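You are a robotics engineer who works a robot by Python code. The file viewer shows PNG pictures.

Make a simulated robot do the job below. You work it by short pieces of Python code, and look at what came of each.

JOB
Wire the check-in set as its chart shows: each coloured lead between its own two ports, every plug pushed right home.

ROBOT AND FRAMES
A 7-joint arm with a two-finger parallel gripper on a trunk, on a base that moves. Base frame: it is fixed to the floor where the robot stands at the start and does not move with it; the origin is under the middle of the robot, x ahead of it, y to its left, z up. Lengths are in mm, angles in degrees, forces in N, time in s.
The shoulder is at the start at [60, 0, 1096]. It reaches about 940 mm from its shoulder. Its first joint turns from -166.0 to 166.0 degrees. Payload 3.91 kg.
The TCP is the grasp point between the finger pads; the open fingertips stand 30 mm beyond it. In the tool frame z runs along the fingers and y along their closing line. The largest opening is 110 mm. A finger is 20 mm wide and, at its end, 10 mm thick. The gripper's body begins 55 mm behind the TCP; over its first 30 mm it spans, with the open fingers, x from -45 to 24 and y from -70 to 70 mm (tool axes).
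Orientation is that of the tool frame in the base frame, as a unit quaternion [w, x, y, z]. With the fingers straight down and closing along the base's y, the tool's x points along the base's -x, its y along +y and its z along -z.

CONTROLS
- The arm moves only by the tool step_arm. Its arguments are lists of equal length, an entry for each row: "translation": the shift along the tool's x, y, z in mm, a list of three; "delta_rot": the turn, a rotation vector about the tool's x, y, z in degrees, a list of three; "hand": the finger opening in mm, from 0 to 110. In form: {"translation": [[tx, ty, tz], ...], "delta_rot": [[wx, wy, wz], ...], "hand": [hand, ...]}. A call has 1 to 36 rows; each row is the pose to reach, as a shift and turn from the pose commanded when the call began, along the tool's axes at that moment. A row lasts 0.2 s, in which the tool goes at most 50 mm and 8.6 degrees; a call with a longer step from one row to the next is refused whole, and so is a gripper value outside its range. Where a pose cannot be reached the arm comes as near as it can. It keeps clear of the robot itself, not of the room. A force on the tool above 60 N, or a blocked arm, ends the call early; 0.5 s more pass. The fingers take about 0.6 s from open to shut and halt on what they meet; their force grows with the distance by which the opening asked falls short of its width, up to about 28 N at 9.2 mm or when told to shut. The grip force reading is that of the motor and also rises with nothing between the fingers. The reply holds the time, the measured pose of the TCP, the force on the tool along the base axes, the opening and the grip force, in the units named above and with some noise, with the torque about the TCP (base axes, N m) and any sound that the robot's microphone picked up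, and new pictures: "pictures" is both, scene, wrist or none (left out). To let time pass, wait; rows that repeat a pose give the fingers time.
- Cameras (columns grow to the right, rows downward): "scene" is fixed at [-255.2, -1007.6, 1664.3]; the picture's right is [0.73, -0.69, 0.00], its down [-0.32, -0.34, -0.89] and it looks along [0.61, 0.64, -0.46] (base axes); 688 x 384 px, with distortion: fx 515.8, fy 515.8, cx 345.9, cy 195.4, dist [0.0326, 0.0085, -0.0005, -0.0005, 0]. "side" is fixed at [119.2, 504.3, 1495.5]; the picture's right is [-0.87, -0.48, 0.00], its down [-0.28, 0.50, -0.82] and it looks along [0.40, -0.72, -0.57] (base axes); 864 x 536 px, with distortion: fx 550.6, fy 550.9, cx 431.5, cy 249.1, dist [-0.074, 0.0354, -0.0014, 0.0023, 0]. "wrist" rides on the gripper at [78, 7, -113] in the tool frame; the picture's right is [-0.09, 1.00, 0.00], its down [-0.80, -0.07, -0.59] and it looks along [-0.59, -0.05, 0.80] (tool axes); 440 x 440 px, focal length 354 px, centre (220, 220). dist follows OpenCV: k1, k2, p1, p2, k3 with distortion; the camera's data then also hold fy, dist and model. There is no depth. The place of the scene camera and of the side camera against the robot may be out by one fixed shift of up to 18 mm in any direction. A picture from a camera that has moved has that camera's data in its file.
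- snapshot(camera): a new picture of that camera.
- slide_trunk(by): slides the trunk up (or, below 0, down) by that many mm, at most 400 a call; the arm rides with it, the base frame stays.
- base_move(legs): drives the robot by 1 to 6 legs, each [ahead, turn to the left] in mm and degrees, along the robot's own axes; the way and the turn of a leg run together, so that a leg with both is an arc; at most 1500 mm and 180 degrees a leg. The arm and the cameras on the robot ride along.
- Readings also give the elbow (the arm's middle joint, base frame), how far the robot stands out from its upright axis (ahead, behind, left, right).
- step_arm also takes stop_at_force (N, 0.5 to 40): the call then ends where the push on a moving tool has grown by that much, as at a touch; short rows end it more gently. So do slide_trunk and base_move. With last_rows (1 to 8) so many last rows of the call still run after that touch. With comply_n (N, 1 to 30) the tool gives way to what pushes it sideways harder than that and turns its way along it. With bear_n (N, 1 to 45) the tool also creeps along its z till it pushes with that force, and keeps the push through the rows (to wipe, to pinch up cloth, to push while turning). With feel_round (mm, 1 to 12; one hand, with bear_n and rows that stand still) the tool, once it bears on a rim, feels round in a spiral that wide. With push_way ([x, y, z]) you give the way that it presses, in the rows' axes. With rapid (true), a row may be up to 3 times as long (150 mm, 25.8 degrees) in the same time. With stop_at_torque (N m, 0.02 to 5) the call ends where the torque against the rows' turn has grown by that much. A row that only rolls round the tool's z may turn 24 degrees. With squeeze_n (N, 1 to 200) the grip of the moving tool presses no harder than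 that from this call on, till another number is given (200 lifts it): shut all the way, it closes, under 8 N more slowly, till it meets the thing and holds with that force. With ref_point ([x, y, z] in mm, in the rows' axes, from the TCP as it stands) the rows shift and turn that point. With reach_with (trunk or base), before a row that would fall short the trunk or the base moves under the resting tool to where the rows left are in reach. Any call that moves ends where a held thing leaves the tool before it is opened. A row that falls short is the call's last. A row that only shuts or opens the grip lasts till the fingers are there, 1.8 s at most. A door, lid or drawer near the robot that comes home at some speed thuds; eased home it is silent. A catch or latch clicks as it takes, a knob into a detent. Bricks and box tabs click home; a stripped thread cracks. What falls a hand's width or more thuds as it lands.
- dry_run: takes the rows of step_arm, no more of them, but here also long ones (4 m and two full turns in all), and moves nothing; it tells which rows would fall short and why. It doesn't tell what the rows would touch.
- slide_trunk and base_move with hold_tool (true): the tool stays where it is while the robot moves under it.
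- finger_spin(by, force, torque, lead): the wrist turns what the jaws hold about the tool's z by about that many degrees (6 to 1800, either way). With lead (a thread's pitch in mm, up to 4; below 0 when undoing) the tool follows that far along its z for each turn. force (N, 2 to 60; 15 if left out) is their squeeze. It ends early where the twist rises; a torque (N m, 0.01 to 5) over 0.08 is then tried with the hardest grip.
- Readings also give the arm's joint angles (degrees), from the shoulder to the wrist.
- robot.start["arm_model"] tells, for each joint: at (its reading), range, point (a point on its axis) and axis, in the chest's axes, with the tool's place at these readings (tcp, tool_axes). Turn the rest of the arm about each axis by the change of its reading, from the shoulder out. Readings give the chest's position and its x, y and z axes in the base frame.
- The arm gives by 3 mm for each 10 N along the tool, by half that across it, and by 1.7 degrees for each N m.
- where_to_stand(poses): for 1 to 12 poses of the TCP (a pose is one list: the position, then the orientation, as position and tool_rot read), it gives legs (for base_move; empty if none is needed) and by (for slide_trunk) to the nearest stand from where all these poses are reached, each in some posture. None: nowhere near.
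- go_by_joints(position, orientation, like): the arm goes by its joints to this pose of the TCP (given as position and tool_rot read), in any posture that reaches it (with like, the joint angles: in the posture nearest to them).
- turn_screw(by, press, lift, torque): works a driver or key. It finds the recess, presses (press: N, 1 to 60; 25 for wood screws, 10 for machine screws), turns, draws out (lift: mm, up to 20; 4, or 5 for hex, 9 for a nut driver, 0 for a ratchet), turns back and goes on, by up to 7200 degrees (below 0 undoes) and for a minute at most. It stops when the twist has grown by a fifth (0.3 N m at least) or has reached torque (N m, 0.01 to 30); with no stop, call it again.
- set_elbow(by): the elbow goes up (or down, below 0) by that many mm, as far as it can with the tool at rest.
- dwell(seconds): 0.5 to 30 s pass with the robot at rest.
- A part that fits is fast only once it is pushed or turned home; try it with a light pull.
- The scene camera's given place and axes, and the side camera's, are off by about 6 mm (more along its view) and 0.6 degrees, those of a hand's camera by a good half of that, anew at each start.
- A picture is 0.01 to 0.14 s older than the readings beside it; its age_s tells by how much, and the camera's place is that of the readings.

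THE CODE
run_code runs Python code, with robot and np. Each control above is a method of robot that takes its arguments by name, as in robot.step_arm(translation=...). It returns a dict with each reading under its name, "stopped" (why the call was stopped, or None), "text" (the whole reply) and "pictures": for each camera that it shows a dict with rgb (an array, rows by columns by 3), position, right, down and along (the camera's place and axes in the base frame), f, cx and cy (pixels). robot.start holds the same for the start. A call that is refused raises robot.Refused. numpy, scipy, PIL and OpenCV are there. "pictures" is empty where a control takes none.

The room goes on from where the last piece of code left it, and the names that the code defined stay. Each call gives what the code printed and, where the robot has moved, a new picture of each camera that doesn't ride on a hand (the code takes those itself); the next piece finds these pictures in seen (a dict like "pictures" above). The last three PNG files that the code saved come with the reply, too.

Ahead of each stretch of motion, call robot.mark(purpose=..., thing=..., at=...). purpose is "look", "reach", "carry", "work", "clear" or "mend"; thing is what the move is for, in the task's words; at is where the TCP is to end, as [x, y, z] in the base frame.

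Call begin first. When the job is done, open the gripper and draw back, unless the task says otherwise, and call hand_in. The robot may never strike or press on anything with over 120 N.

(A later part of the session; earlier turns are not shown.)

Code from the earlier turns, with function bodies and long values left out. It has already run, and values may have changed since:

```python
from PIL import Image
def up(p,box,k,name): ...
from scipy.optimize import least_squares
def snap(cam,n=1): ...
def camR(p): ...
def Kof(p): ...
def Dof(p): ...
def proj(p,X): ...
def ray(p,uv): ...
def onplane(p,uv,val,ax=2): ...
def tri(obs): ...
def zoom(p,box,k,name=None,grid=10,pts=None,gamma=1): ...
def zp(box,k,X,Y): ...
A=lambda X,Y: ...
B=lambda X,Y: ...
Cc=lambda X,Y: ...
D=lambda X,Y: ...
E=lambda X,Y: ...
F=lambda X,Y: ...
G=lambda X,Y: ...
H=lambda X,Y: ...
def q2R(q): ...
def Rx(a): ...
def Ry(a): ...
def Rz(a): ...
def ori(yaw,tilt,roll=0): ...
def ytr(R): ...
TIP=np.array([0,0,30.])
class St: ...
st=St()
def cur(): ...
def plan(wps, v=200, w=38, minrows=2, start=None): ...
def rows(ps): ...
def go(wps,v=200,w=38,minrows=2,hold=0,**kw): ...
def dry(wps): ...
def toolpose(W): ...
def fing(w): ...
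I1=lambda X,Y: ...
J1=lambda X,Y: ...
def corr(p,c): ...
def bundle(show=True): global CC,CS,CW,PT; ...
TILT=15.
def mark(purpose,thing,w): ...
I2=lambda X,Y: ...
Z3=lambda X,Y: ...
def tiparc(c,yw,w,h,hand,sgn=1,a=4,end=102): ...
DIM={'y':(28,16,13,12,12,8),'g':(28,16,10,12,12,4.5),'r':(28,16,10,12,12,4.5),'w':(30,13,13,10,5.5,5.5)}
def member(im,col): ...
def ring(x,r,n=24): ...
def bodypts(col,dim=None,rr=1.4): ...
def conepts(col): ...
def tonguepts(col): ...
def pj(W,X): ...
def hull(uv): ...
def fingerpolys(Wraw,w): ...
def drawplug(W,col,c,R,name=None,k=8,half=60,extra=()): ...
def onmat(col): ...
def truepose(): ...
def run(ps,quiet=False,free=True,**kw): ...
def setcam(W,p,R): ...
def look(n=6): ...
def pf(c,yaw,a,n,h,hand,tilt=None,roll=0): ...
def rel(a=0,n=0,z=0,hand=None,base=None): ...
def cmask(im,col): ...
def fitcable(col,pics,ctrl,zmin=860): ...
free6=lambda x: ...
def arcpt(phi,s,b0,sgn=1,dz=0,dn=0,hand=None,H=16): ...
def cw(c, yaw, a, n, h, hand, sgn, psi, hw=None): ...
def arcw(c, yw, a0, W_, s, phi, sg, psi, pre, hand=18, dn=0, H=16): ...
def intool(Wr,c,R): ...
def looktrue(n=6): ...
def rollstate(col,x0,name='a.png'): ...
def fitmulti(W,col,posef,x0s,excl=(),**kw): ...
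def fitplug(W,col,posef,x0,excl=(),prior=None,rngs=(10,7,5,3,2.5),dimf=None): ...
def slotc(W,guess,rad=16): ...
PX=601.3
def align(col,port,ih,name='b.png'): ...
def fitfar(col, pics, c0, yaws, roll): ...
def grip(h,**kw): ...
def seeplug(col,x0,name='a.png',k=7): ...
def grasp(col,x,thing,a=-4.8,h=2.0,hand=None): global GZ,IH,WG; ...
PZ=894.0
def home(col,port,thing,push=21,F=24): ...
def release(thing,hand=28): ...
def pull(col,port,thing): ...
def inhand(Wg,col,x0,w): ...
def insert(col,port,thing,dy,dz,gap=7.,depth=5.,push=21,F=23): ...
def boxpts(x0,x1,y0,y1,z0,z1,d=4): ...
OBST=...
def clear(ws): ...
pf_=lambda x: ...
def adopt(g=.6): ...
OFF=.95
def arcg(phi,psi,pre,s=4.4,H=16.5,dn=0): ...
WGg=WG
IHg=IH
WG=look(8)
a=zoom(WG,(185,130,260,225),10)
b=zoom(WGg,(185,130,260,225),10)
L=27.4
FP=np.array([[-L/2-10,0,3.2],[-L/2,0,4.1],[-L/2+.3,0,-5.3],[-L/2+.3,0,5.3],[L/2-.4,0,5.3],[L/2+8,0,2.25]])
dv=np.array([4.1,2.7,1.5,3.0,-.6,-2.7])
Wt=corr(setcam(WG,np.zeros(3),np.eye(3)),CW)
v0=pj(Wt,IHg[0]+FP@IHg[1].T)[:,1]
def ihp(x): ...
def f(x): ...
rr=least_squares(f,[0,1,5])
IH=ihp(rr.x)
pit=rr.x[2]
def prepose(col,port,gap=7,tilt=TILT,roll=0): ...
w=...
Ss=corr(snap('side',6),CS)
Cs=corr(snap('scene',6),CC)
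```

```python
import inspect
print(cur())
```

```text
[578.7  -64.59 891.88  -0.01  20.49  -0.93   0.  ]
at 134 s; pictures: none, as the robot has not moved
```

```python
release('red lead plug',27)
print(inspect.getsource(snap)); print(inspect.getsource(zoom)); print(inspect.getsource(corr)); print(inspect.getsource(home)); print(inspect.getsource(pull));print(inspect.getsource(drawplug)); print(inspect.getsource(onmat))
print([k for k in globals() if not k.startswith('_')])
S=snap('side',6); C=snap('scene',6)
Image.fromarray(S['rgb'].astype(np.uint8)).resize((1728,1072),Image.LANCZOS).save('a.png')
print(DIM,OBST,PT)
```

```text
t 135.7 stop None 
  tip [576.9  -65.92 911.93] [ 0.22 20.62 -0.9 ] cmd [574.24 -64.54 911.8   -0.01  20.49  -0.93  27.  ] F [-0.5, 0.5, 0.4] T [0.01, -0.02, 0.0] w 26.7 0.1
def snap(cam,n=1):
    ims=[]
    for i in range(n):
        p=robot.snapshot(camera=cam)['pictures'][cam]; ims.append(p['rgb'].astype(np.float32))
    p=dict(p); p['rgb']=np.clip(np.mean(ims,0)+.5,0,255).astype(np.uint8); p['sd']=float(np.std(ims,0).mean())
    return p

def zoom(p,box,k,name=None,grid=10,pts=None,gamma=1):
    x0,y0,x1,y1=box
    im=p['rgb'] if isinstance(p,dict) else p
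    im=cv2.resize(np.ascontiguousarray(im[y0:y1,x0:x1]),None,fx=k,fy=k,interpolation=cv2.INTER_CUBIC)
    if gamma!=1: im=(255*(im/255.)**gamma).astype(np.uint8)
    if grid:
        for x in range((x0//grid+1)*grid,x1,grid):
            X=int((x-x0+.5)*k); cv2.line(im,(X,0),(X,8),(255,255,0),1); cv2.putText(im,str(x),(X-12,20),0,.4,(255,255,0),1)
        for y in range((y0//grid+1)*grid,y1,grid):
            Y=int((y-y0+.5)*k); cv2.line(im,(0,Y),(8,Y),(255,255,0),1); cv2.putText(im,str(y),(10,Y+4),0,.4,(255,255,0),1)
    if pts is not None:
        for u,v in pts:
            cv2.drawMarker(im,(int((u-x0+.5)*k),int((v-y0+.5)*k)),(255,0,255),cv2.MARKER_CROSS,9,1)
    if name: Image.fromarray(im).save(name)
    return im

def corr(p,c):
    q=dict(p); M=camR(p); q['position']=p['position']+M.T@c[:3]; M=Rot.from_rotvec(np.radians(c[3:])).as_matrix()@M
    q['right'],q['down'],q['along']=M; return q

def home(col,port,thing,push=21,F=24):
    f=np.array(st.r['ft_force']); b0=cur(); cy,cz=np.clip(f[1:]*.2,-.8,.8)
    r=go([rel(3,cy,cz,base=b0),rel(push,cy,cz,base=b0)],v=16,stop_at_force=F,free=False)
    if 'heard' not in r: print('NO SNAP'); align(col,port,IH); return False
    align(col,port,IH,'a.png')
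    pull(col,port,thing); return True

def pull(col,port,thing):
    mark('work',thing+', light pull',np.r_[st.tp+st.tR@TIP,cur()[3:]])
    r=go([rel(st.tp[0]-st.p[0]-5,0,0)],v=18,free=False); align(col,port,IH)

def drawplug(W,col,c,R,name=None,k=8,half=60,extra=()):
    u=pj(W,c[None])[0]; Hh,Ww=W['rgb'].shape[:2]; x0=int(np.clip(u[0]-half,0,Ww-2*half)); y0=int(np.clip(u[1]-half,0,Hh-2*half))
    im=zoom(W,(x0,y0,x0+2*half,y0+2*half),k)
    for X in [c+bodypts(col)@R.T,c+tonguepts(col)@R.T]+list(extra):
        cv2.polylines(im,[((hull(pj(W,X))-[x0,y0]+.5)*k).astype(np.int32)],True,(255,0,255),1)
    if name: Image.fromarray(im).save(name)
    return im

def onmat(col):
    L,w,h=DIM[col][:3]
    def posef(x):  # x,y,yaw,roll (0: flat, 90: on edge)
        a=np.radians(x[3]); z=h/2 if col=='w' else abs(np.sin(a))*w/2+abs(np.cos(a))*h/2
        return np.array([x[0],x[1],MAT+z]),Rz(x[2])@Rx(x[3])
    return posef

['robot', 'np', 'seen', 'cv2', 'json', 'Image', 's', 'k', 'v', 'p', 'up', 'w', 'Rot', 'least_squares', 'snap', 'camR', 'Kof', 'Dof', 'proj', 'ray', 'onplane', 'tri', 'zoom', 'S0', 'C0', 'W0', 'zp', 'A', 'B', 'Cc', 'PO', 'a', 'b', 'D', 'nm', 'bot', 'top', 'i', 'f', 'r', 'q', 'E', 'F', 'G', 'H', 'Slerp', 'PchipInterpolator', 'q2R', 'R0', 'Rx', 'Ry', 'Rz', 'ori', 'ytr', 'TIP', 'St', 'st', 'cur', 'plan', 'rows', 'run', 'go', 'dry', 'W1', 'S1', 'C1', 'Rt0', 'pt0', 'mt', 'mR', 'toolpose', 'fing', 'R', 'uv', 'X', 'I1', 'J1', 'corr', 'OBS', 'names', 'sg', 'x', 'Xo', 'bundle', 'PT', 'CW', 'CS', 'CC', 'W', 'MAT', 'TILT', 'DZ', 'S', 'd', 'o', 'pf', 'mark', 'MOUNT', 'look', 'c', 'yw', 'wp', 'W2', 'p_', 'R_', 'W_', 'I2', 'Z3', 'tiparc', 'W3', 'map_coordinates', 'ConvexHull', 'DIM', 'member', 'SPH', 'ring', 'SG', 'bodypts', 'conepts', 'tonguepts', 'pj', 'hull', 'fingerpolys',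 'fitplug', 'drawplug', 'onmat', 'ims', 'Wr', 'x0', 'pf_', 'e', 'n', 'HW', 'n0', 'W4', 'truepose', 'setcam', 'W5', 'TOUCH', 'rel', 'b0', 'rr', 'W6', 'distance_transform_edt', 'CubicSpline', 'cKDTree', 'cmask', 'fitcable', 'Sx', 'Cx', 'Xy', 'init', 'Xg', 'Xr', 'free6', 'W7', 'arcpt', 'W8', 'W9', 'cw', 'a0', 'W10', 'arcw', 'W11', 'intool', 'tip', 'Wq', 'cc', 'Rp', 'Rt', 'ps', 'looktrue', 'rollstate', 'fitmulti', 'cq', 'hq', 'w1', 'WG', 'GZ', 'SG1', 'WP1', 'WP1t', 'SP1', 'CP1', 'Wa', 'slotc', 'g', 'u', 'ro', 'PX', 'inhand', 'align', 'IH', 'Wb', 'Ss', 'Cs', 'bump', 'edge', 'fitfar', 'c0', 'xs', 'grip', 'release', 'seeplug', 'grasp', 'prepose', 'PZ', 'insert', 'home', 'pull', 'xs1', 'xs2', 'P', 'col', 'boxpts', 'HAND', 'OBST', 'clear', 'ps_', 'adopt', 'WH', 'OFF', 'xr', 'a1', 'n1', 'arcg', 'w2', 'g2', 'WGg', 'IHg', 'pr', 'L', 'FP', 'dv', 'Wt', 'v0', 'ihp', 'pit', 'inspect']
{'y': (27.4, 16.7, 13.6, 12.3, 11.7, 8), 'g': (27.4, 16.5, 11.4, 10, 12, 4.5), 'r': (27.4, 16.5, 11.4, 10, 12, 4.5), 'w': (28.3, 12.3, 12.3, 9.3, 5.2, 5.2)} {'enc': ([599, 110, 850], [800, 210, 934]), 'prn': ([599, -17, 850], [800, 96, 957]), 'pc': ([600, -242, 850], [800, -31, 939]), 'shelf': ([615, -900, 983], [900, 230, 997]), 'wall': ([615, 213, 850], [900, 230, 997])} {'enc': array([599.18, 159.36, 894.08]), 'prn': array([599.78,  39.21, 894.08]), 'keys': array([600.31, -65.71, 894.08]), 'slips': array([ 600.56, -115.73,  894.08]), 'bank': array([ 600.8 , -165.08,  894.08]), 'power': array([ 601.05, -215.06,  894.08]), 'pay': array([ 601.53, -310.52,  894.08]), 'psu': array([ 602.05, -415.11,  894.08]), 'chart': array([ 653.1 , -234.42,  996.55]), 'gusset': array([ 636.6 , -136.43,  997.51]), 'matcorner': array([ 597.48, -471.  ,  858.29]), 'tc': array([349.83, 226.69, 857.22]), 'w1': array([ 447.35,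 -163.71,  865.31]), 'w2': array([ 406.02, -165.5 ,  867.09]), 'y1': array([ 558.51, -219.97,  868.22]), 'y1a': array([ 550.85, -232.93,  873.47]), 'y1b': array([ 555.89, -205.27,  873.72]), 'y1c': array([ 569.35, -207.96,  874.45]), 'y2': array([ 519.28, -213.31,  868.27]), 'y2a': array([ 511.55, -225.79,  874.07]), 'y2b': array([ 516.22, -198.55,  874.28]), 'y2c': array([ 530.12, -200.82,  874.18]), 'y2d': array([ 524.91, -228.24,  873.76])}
at 136 s; pictures: scene, side, a.png
```

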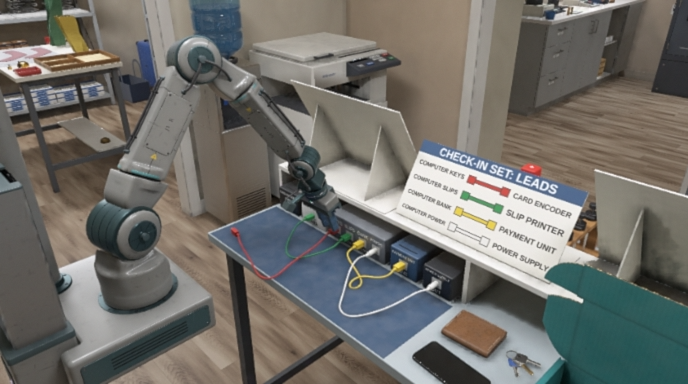

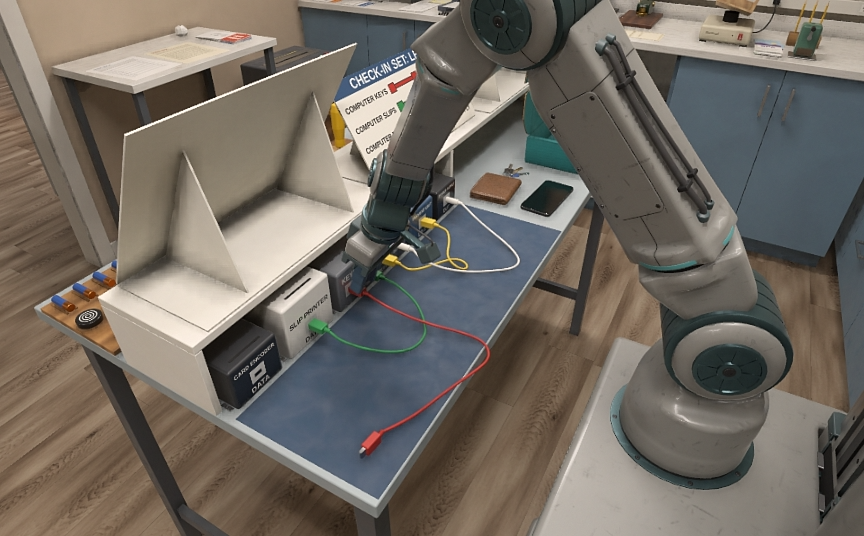

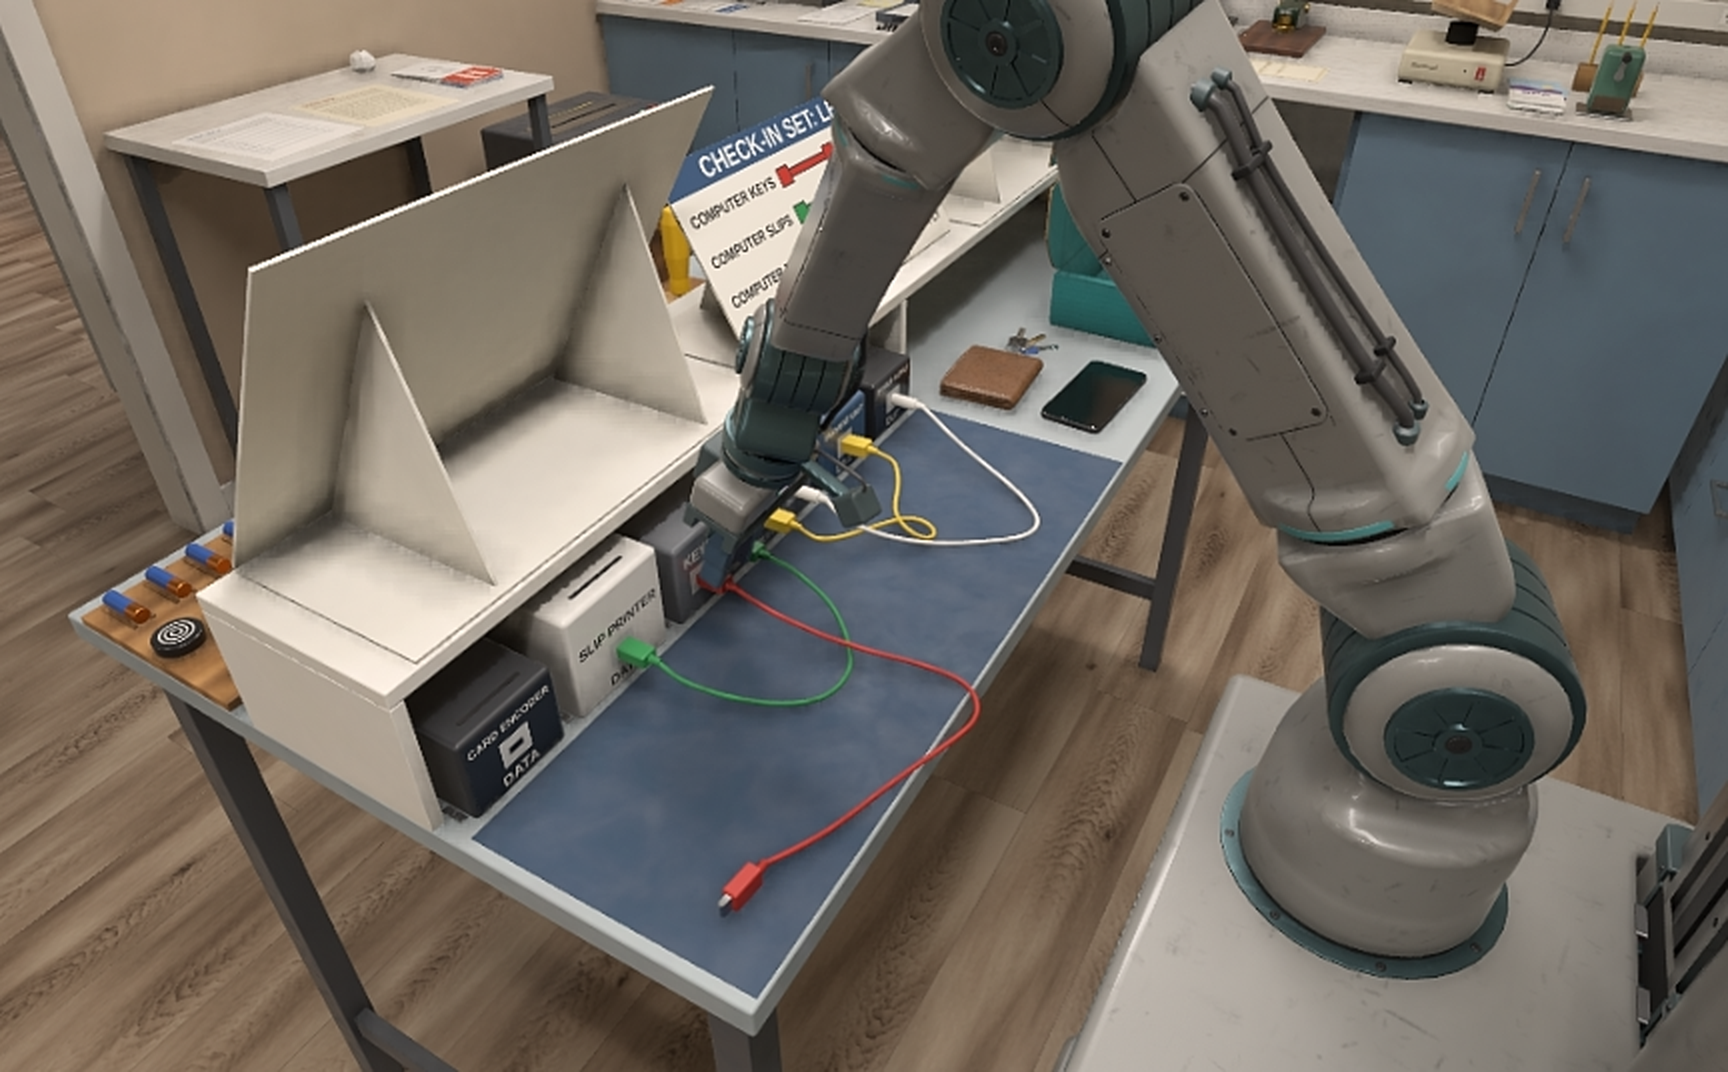

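```python
Sx=corr(S,CS); Cx=corr(C,CC)
ims=[]
for ro in (90,45,135,0):
    x,e,n=fitmulti(Sx,'r',onmat('r'),[[405,161,y,ro] for y in (75,84,92)],rngs=(4,3,2,1.5)); print(ro,x,e,n)
    ims.append(drawplug(Sx,'r',*onmat('r')(x),k=9,half=25))
xs=fitfar('r',[Sx,Cx],(405,161),(75,84,92),90)
Image.fromarray(np.hstack(ims)).save('a.png')
zoom(S,(340,405,420,475),12,'b.png');zoom(C,(215,210,265,255),16,'c.png')
print(st.r['joints'] if 'joints' in st.r else st.r.keys())
```

```text
90 [403.5  159.24  84.55  93.5 ] 0.10749833954059713 33
45 [403.63 163.21  86.02  33.99] 0.19271419584667143 32
135 [403.42 159.51  85.61 150.06] 0.0629296900722194 31
0 [403.56 159.33  85.16 -23.23] 0.11423906321320332 32
[403.69 158.98  84.25] 0.20208541961078075 33
[404.31 162.44  82.49] 0.19330338458157667 15
dict_keys(['stopped', 'text', 'time', 'position', 'tool_rot', 'ft_force', 'torque', 'grip_width', 'grip_force', 'joint angles', 'elbow', "joints allow a turn about the tool's z of", 'trunk travel left (down, up)', 'robot x, y, heading', 'stands out', 'chest position', 'chest axes', 'pictures'])
at 136 s; pictures: a.png, b.png, c.png
```

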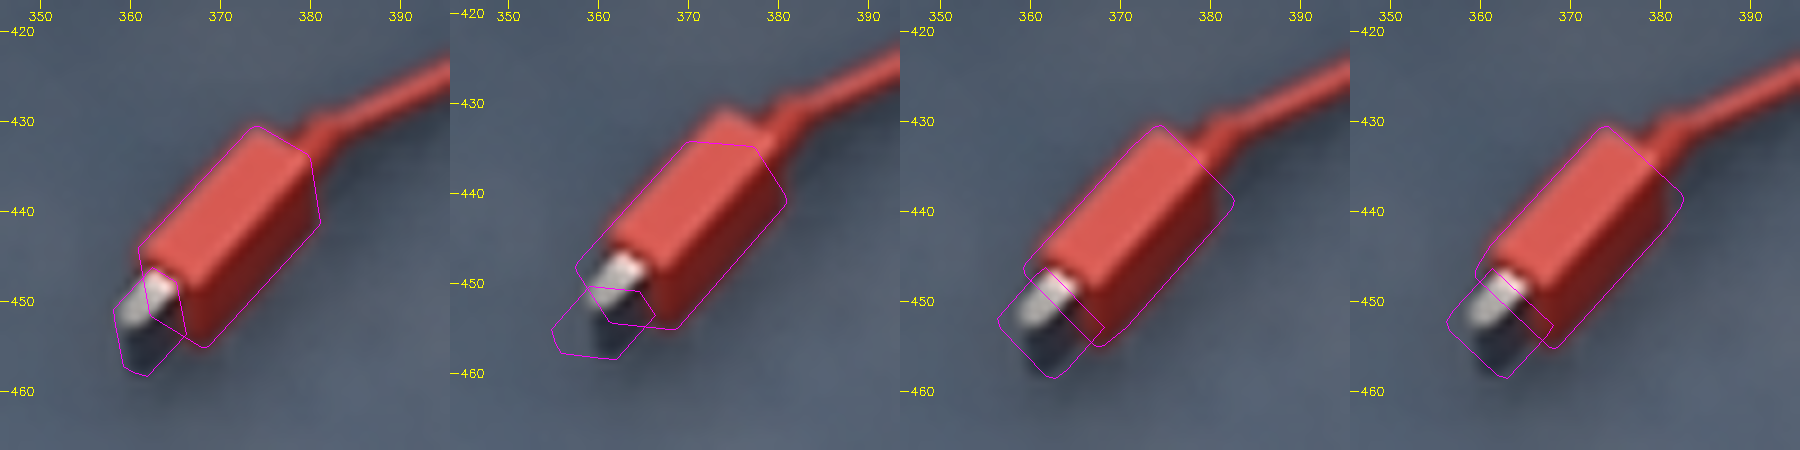

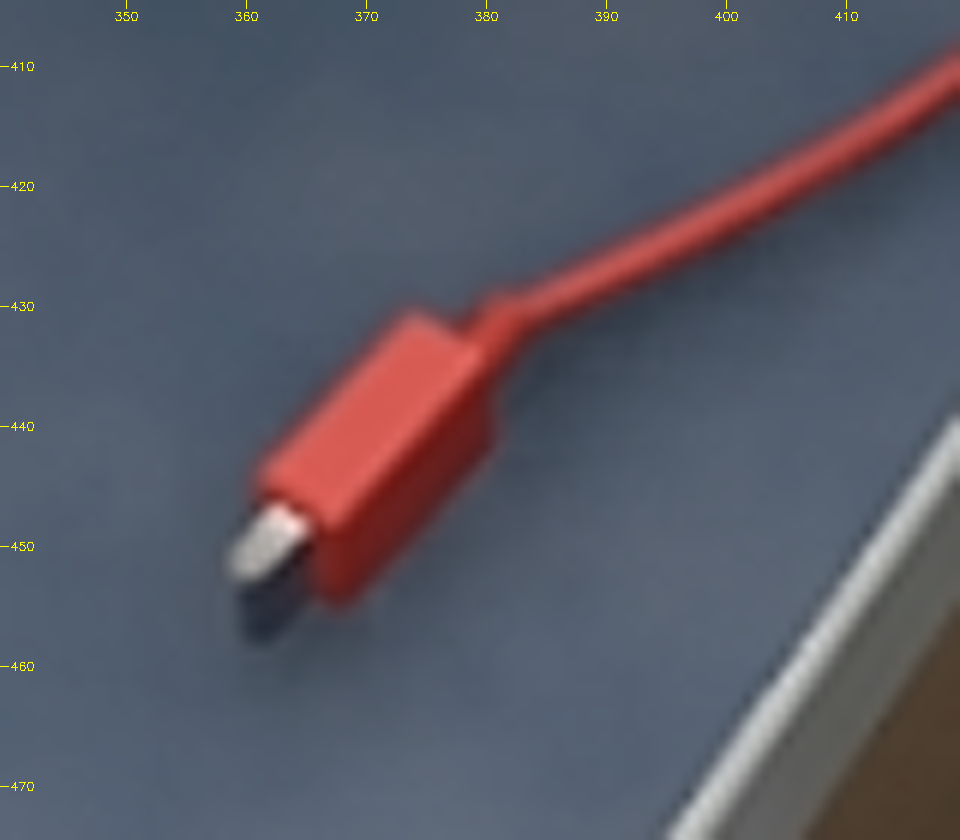

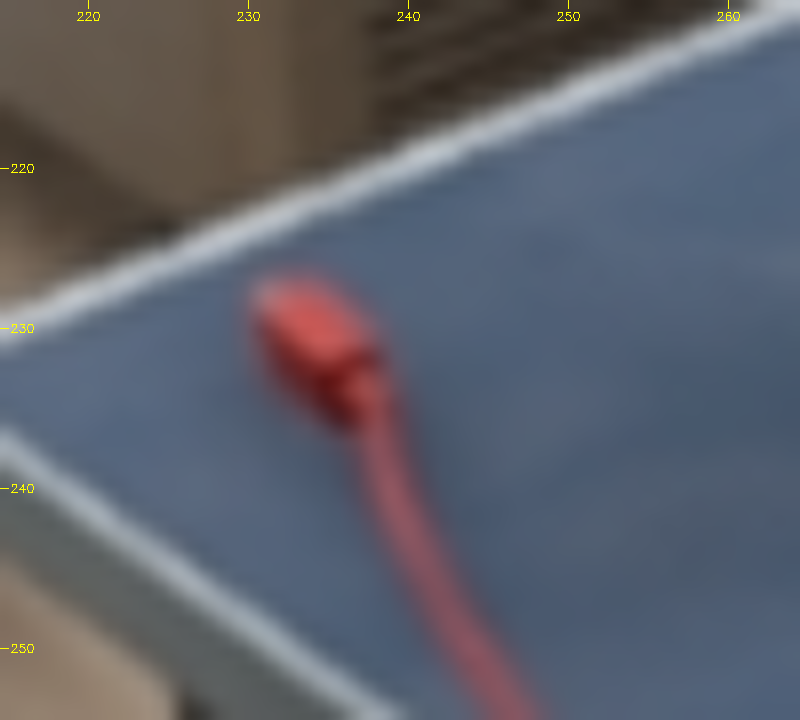

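```python
c=np.array([404.,160.]); yw=84.3
a1=-10.5; s=4.3; n1=5.5-s+OFF-.4
wp=[[535,-45,935,10,17,0,27],[450,70,925,55,15,6,27],cw(c,yw,a1-6,n1-2,38,27,1,11,hw=9.5),cw(c,yw,a1,n1,22.5,27,1,12,hw=9.5)]
ps=plan(wp,v=170,w=38); ps=[(p,R,27. if i<5 else 19.) for i,(p,R,h) in enumerate(ps)]
print(len(ps),clear(ps)); print(robot.dry_run(**rows(ps))['text']); print(st.r['joint angles'],st.r["joints allow a turn about the tool's z of"])
for p,R,h in ps: print(p+R@TIP,ytr(R),h)
```

```text
17 {'enc': 115.7, 'prn': 61.7, 'pc': 75.5, 'shelf': 36.8, 'wall': 141.8}
every row is in reach
[-13.4, 32.1, -26.6, 118.4, 55.1, 19.0, -58.0] [240.0, -220.0]
[567.74 -61.99 917.34] [ 1.91 19.8  -0.76] 27.0
[548.5  -53.25 930.12] [ 6.19 17.93 -0.38] 27.0
[530.81 -41.66 934.98] [11.48 16.86  0.16] 27.0
[516.47 -28.64 934.65] [17.06 16.37  0.78] 27.0
[503.57 -14.53 933.91] [22.83 15.97  1.48] 27.0
[491.9    0.45 932.82] [28.75 15.64  2.25] 19.0
[481.23  16.05 931.41] [34.77 15.37  3.06] 19.0
[471.37  32.03 929.75] [40.82 15.18  3.91] 19.0
[462.1   48.15 927.86] [46.86 15.06  4.79] 19.0
[453.21  64.18 925.79] [52.83 15.    5.67] 19.0
[444.39  80.43 923.53] [59.13 15.    6.56] 19.0
[435.42  98.14 920.59] [66.69 15.    7.44] 19.0
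[426.99 116.18 916.46] [74.29 15.    8.37] 19.0
[419.81 133.16 910.64] [80.53 15.    9.39] 19.0
[414.61 147.74 902.61] [84.   15.   10.54] 19.0
[412.4  156.11 890.58] [84.3  15.   11.58] 19.0
[411.96 158.36 883.36] [84.3 15.  12. ] 19.0
at 136 s; pictures: scene, side
```

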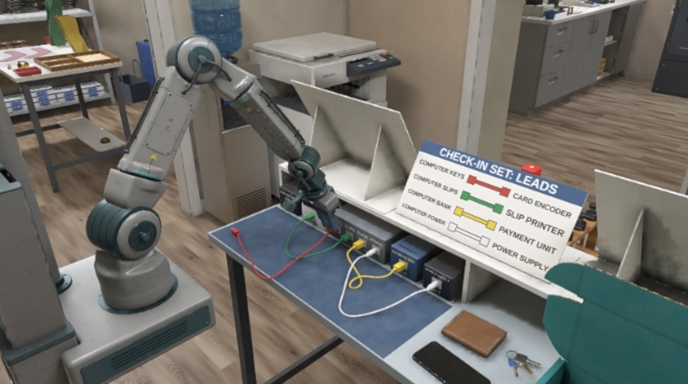

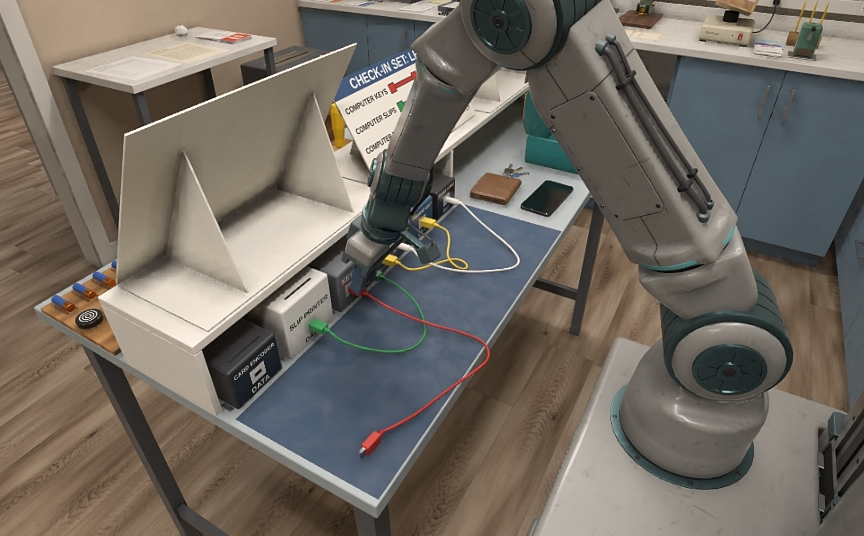

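```python
mark('reach','red lead plug',wp[-1])
r=run(ps); print(r['joint angles'],r['elbow'])
adopt(.4); x=seeplug('r',[*c,yw,90]); print(cur())
```

```text
t 139.5 stop None 
  tip [412.55 158.57 884.24] [84.22 14.87 12.24] cmd [411.96 158.36 883.36  84.3   15.    12.    19.  ] F [0.9, 0.2, -1.1] T [-0.02, 0.01, 0.02] w 19.0 0.2
[-19.7, 30.0, -7.4, 125.0, 37.0, 38.0, -101.4] [268.2, 71.6, 1406.6]
plug [404.82 161.95  84.74  88.19] 0.27681731449794317 74
[412.35 158.5  883.92  84.26  14.93  12.13  19.  ]
at 139 s; pictures: scene, side, a.png
```

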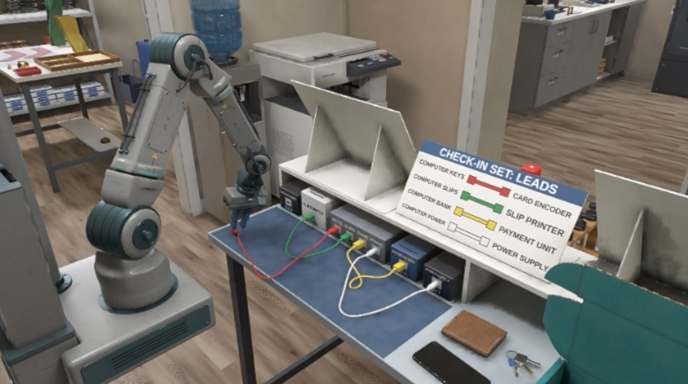

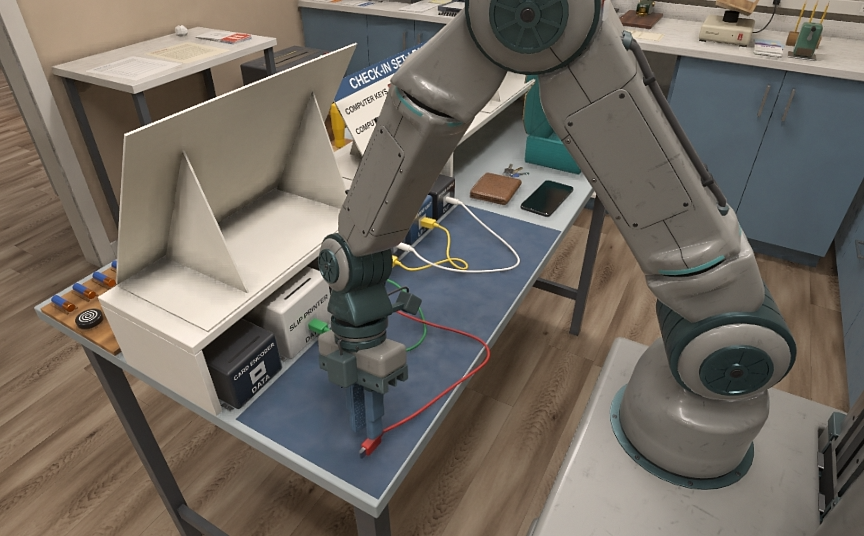

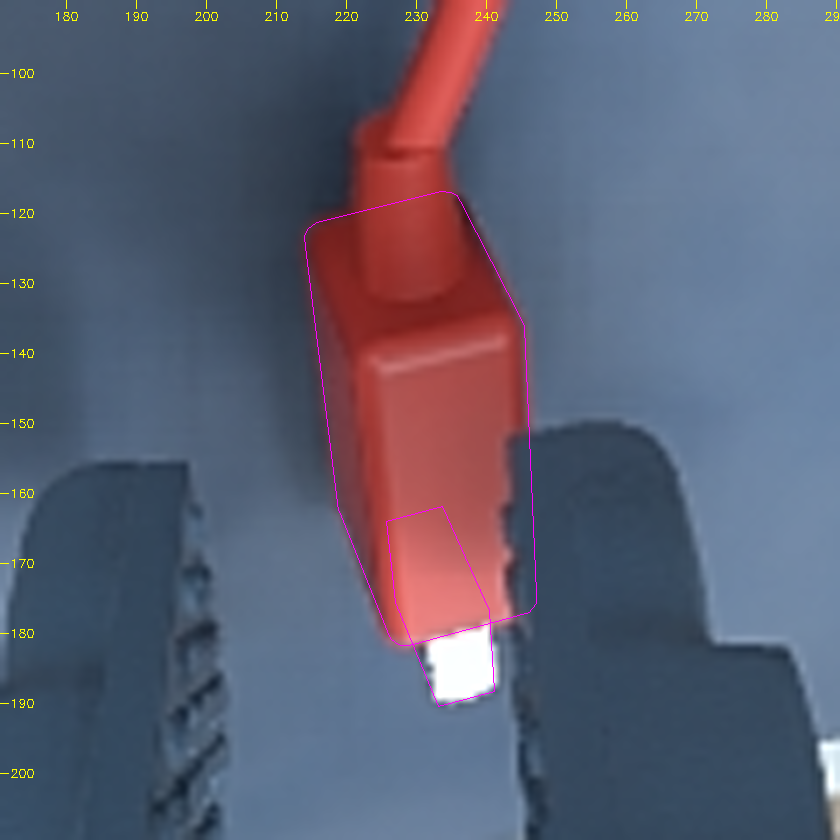

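```python
c=x[:2].copy(); yw=x[2]
wl=arcg(43,17,1.8,s=3.7,dn=.6); mark('work','red lead plug, roll it flat',wl)
r=go([cw(c,yw,a1,n1,19,19,1,12,hw=9.5),cw(c,yw,a1,n1,14,19,1,12,hw=9.5)],v=22,free=False)
if 3.5<r['ft_force'][2]<11:
    r=go([arcg(15,13,2.3,s=3.7,dn=.8),arcg(30,15,2.2,s=3.7,dn=.8),wl],v=18,free=False)
    xr=rollstate('r',[*(c+Rz(yw)[:2,1]*7),yw,47])
else:
    xr=rollstate('r',[*c,yw,90])
```

```text
t 140.5 stop None 
  tip [412.62 160.05 876.65] [84.56 14.92 12.24] cmd [412.79 160.37 874.86  84.74  15.    12.    19.  ] F [-1.3, 0.9, 5.6] T [0.05, 0.11, -0.01] w 19.3 1.0
t 141.8 stop None 
  tip [400.13 160.97 872.94] [84.49 14.78 16.94] cmd [400.91 161.46 873.04  84.74  15.    17.    19.  ] F [-0.4, 0.5, -0.5] T [0.02, 0.01, 0.04] w 18.8 0.4
[398.87 162.52  85.2   39.77] 0.23978983194302153 68
  finger corners in plug frame [array([-10.99,  10.08,  -1.14]), array([-11.21,  -7.24,   6.16])]
at 142 s; pictures: scene, side, a.png
```

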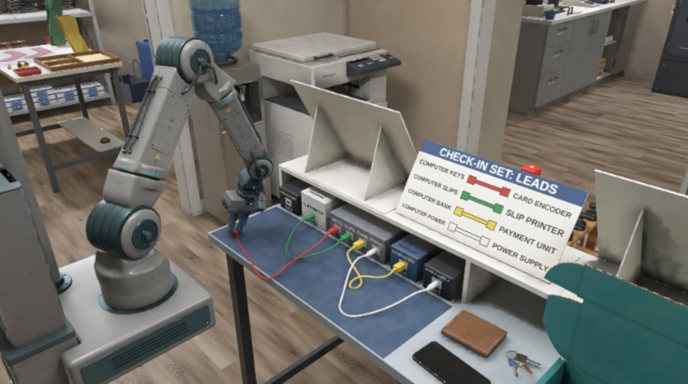

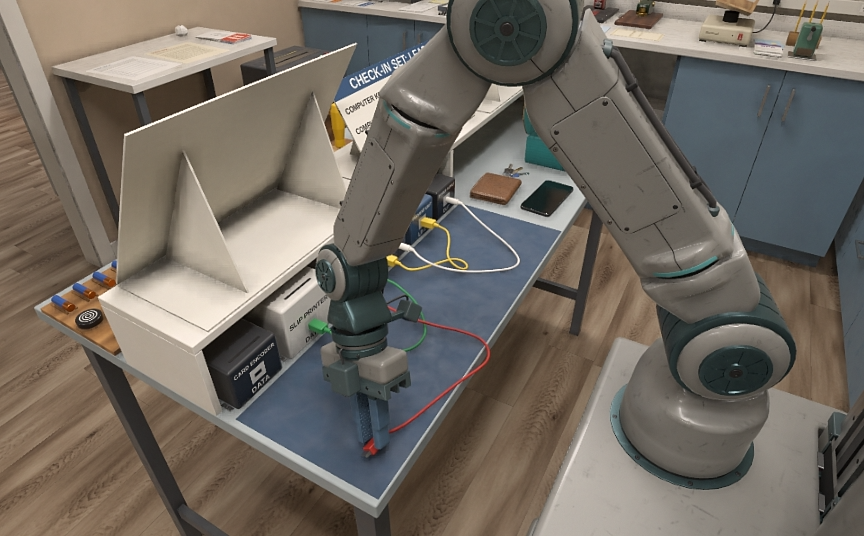

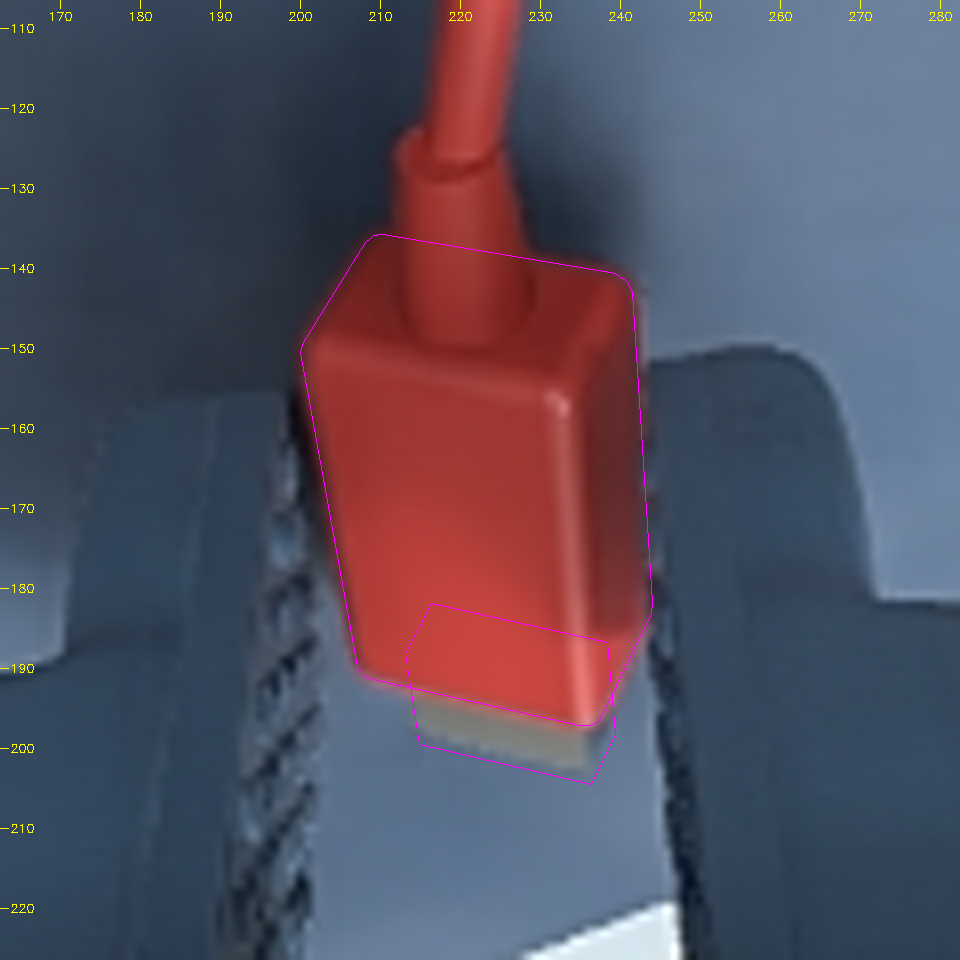

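```python
st.p=st.p+.5*(st.tp-st.p); cq=(st.p+st.R@[10,9.5,30])[:2]
wp=[cw(cq,yw,0,2.2,9.3,19,1,15,hw=9.5),cw(cq,yw,-.7,4.5,5.3,19,1,8,hw=9.5),cw(cq,yw,-2.2,6.3,1.3,19,1,0,hw=9.5)]
mark('work','red lead plug, roll it flat',wp[-1])
r=go(wp,v=14,w=20)
xr=rollstate('r',[*(cur()[:2]+Rz(yw)[:2,0]*3),yw,5])
```

```text
t 143.8 stop None 
  tip [393.84 160.24 864.  ] [84.63 15.11  0.01] cmd [393.68 159.67 864.19  84.74  15.     0.    19.  ] F [-0.1, -0.3, 0.2] T [0.02, -0.02, 0.01] w 19.0 0.1
[395.1  163.91  81.77   7.22] 0.5478017563298727 73
  finger corners in plug frame [array([-13.92,   9.24,  -4.49]), array([-12.97,  -9.59,  -2.11])]
at 144 s; pictures: scene, side, a.png
```

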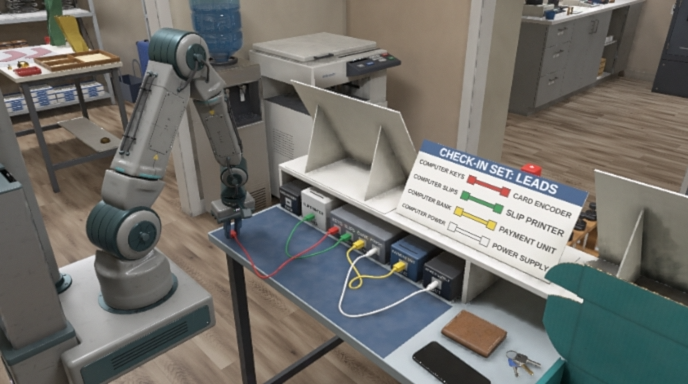

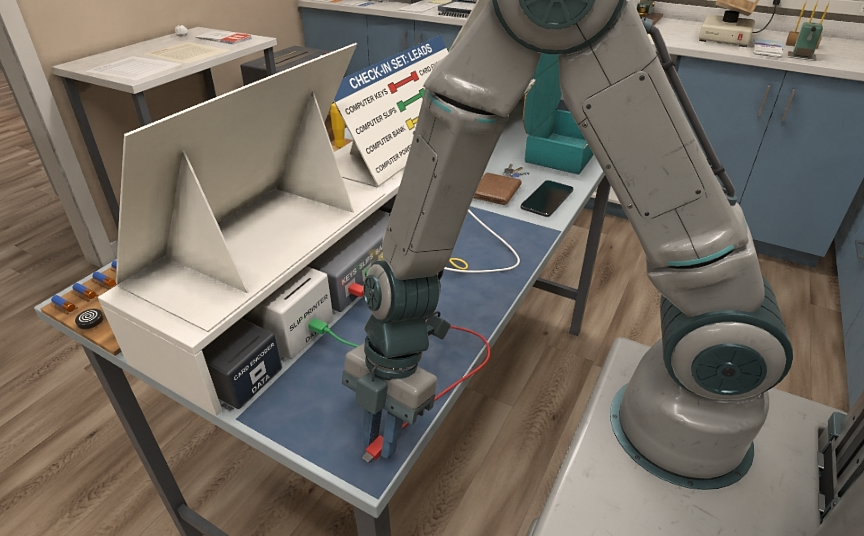

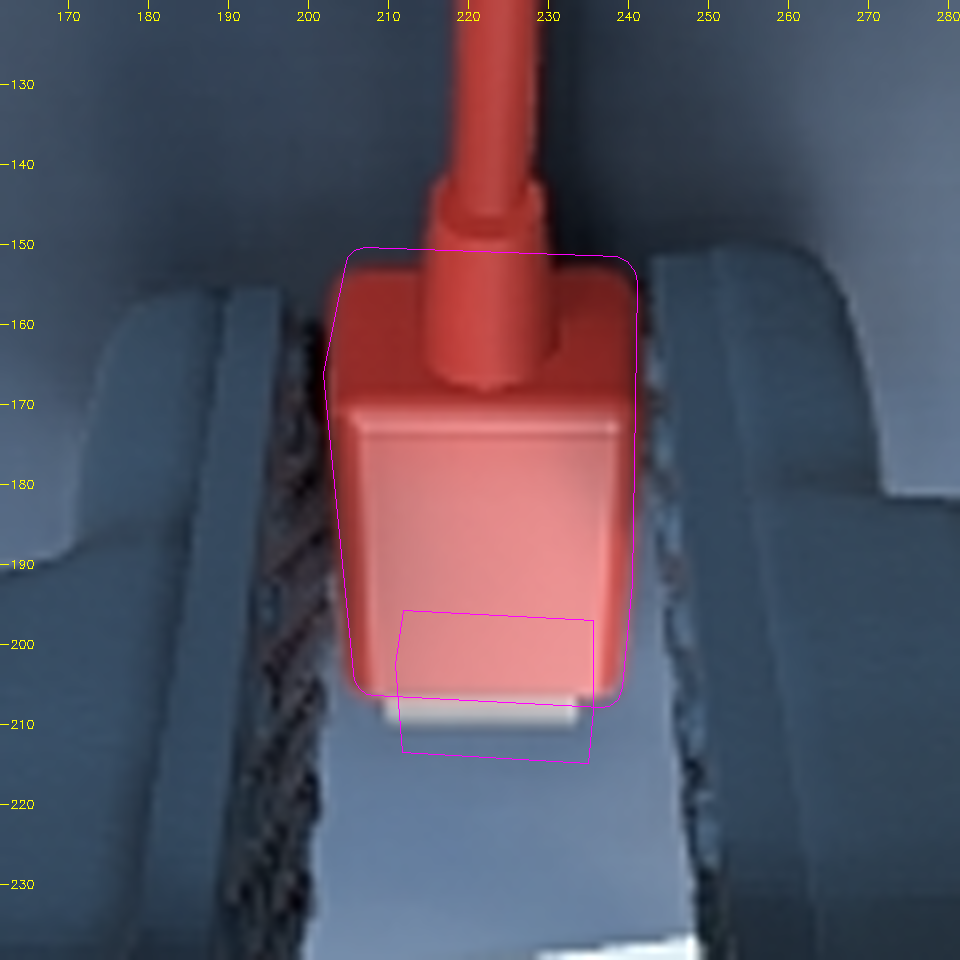

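```python
mark('reach','red lead plug',cur())
r=run([(st.p.copy(),st.R.copy(),0.)])
WGr1=WG; IHr1=IH
WG=look(8)
print(FP,dv,pit,v0)
print(IHg,IHr1)
Image.fromarray(np.hstack([zoom(P_,(190,130,255,225),10) for P_ in (WGg,WGr1,WG)])).save('a.png')
S=snap('side',6); zoom(S,(345,415,405,475),14,'b.png');
```

```text
t 144.6 stop None 
  tip [393.76 160.29 864.  ] [84.64 15.1   0.02] cmd [393.74 159.89 864.11  84.72  15.02   0.     0.  ] F [-0.8, -0.1, 0.1] T [-0.03, -0.01, -0.01] w 16.3 28.1
    {'mean force': [-0.08, -0.18, 0.36]}
[[-23.7    0.     3.2 ]
 [-13.7    0.     4.1 ]
 [-13.4    0.    -5.3 ]
 [-13.4    0.     5.3 ]
 [ 13.3    0.     5.3 ]
 [ 21.7    0.     2.25]] [ 4.1  2.7  1.5  3.  -0.6 -2.7] 5.463380847134594 [147.21 166.44 152.61 168.86 208.42 214.37]
(array([-5.28, -0.95, 31.48]), array([[-0.97,  0.  , -0.26],
       [-0.  ,  1.  ,  0.  ],
       [ 0.26,  0.  , -0.97]])) (array([-4.23, -0.95, 29.46]), array([[-0.94,  0.  , -0.35],
       [-0.  ,  1.  ,  0.  ],
       [ 0.35,  0.  , -0.94]]))
at 145 s; pictures: scene, side, a.png, b.png
```

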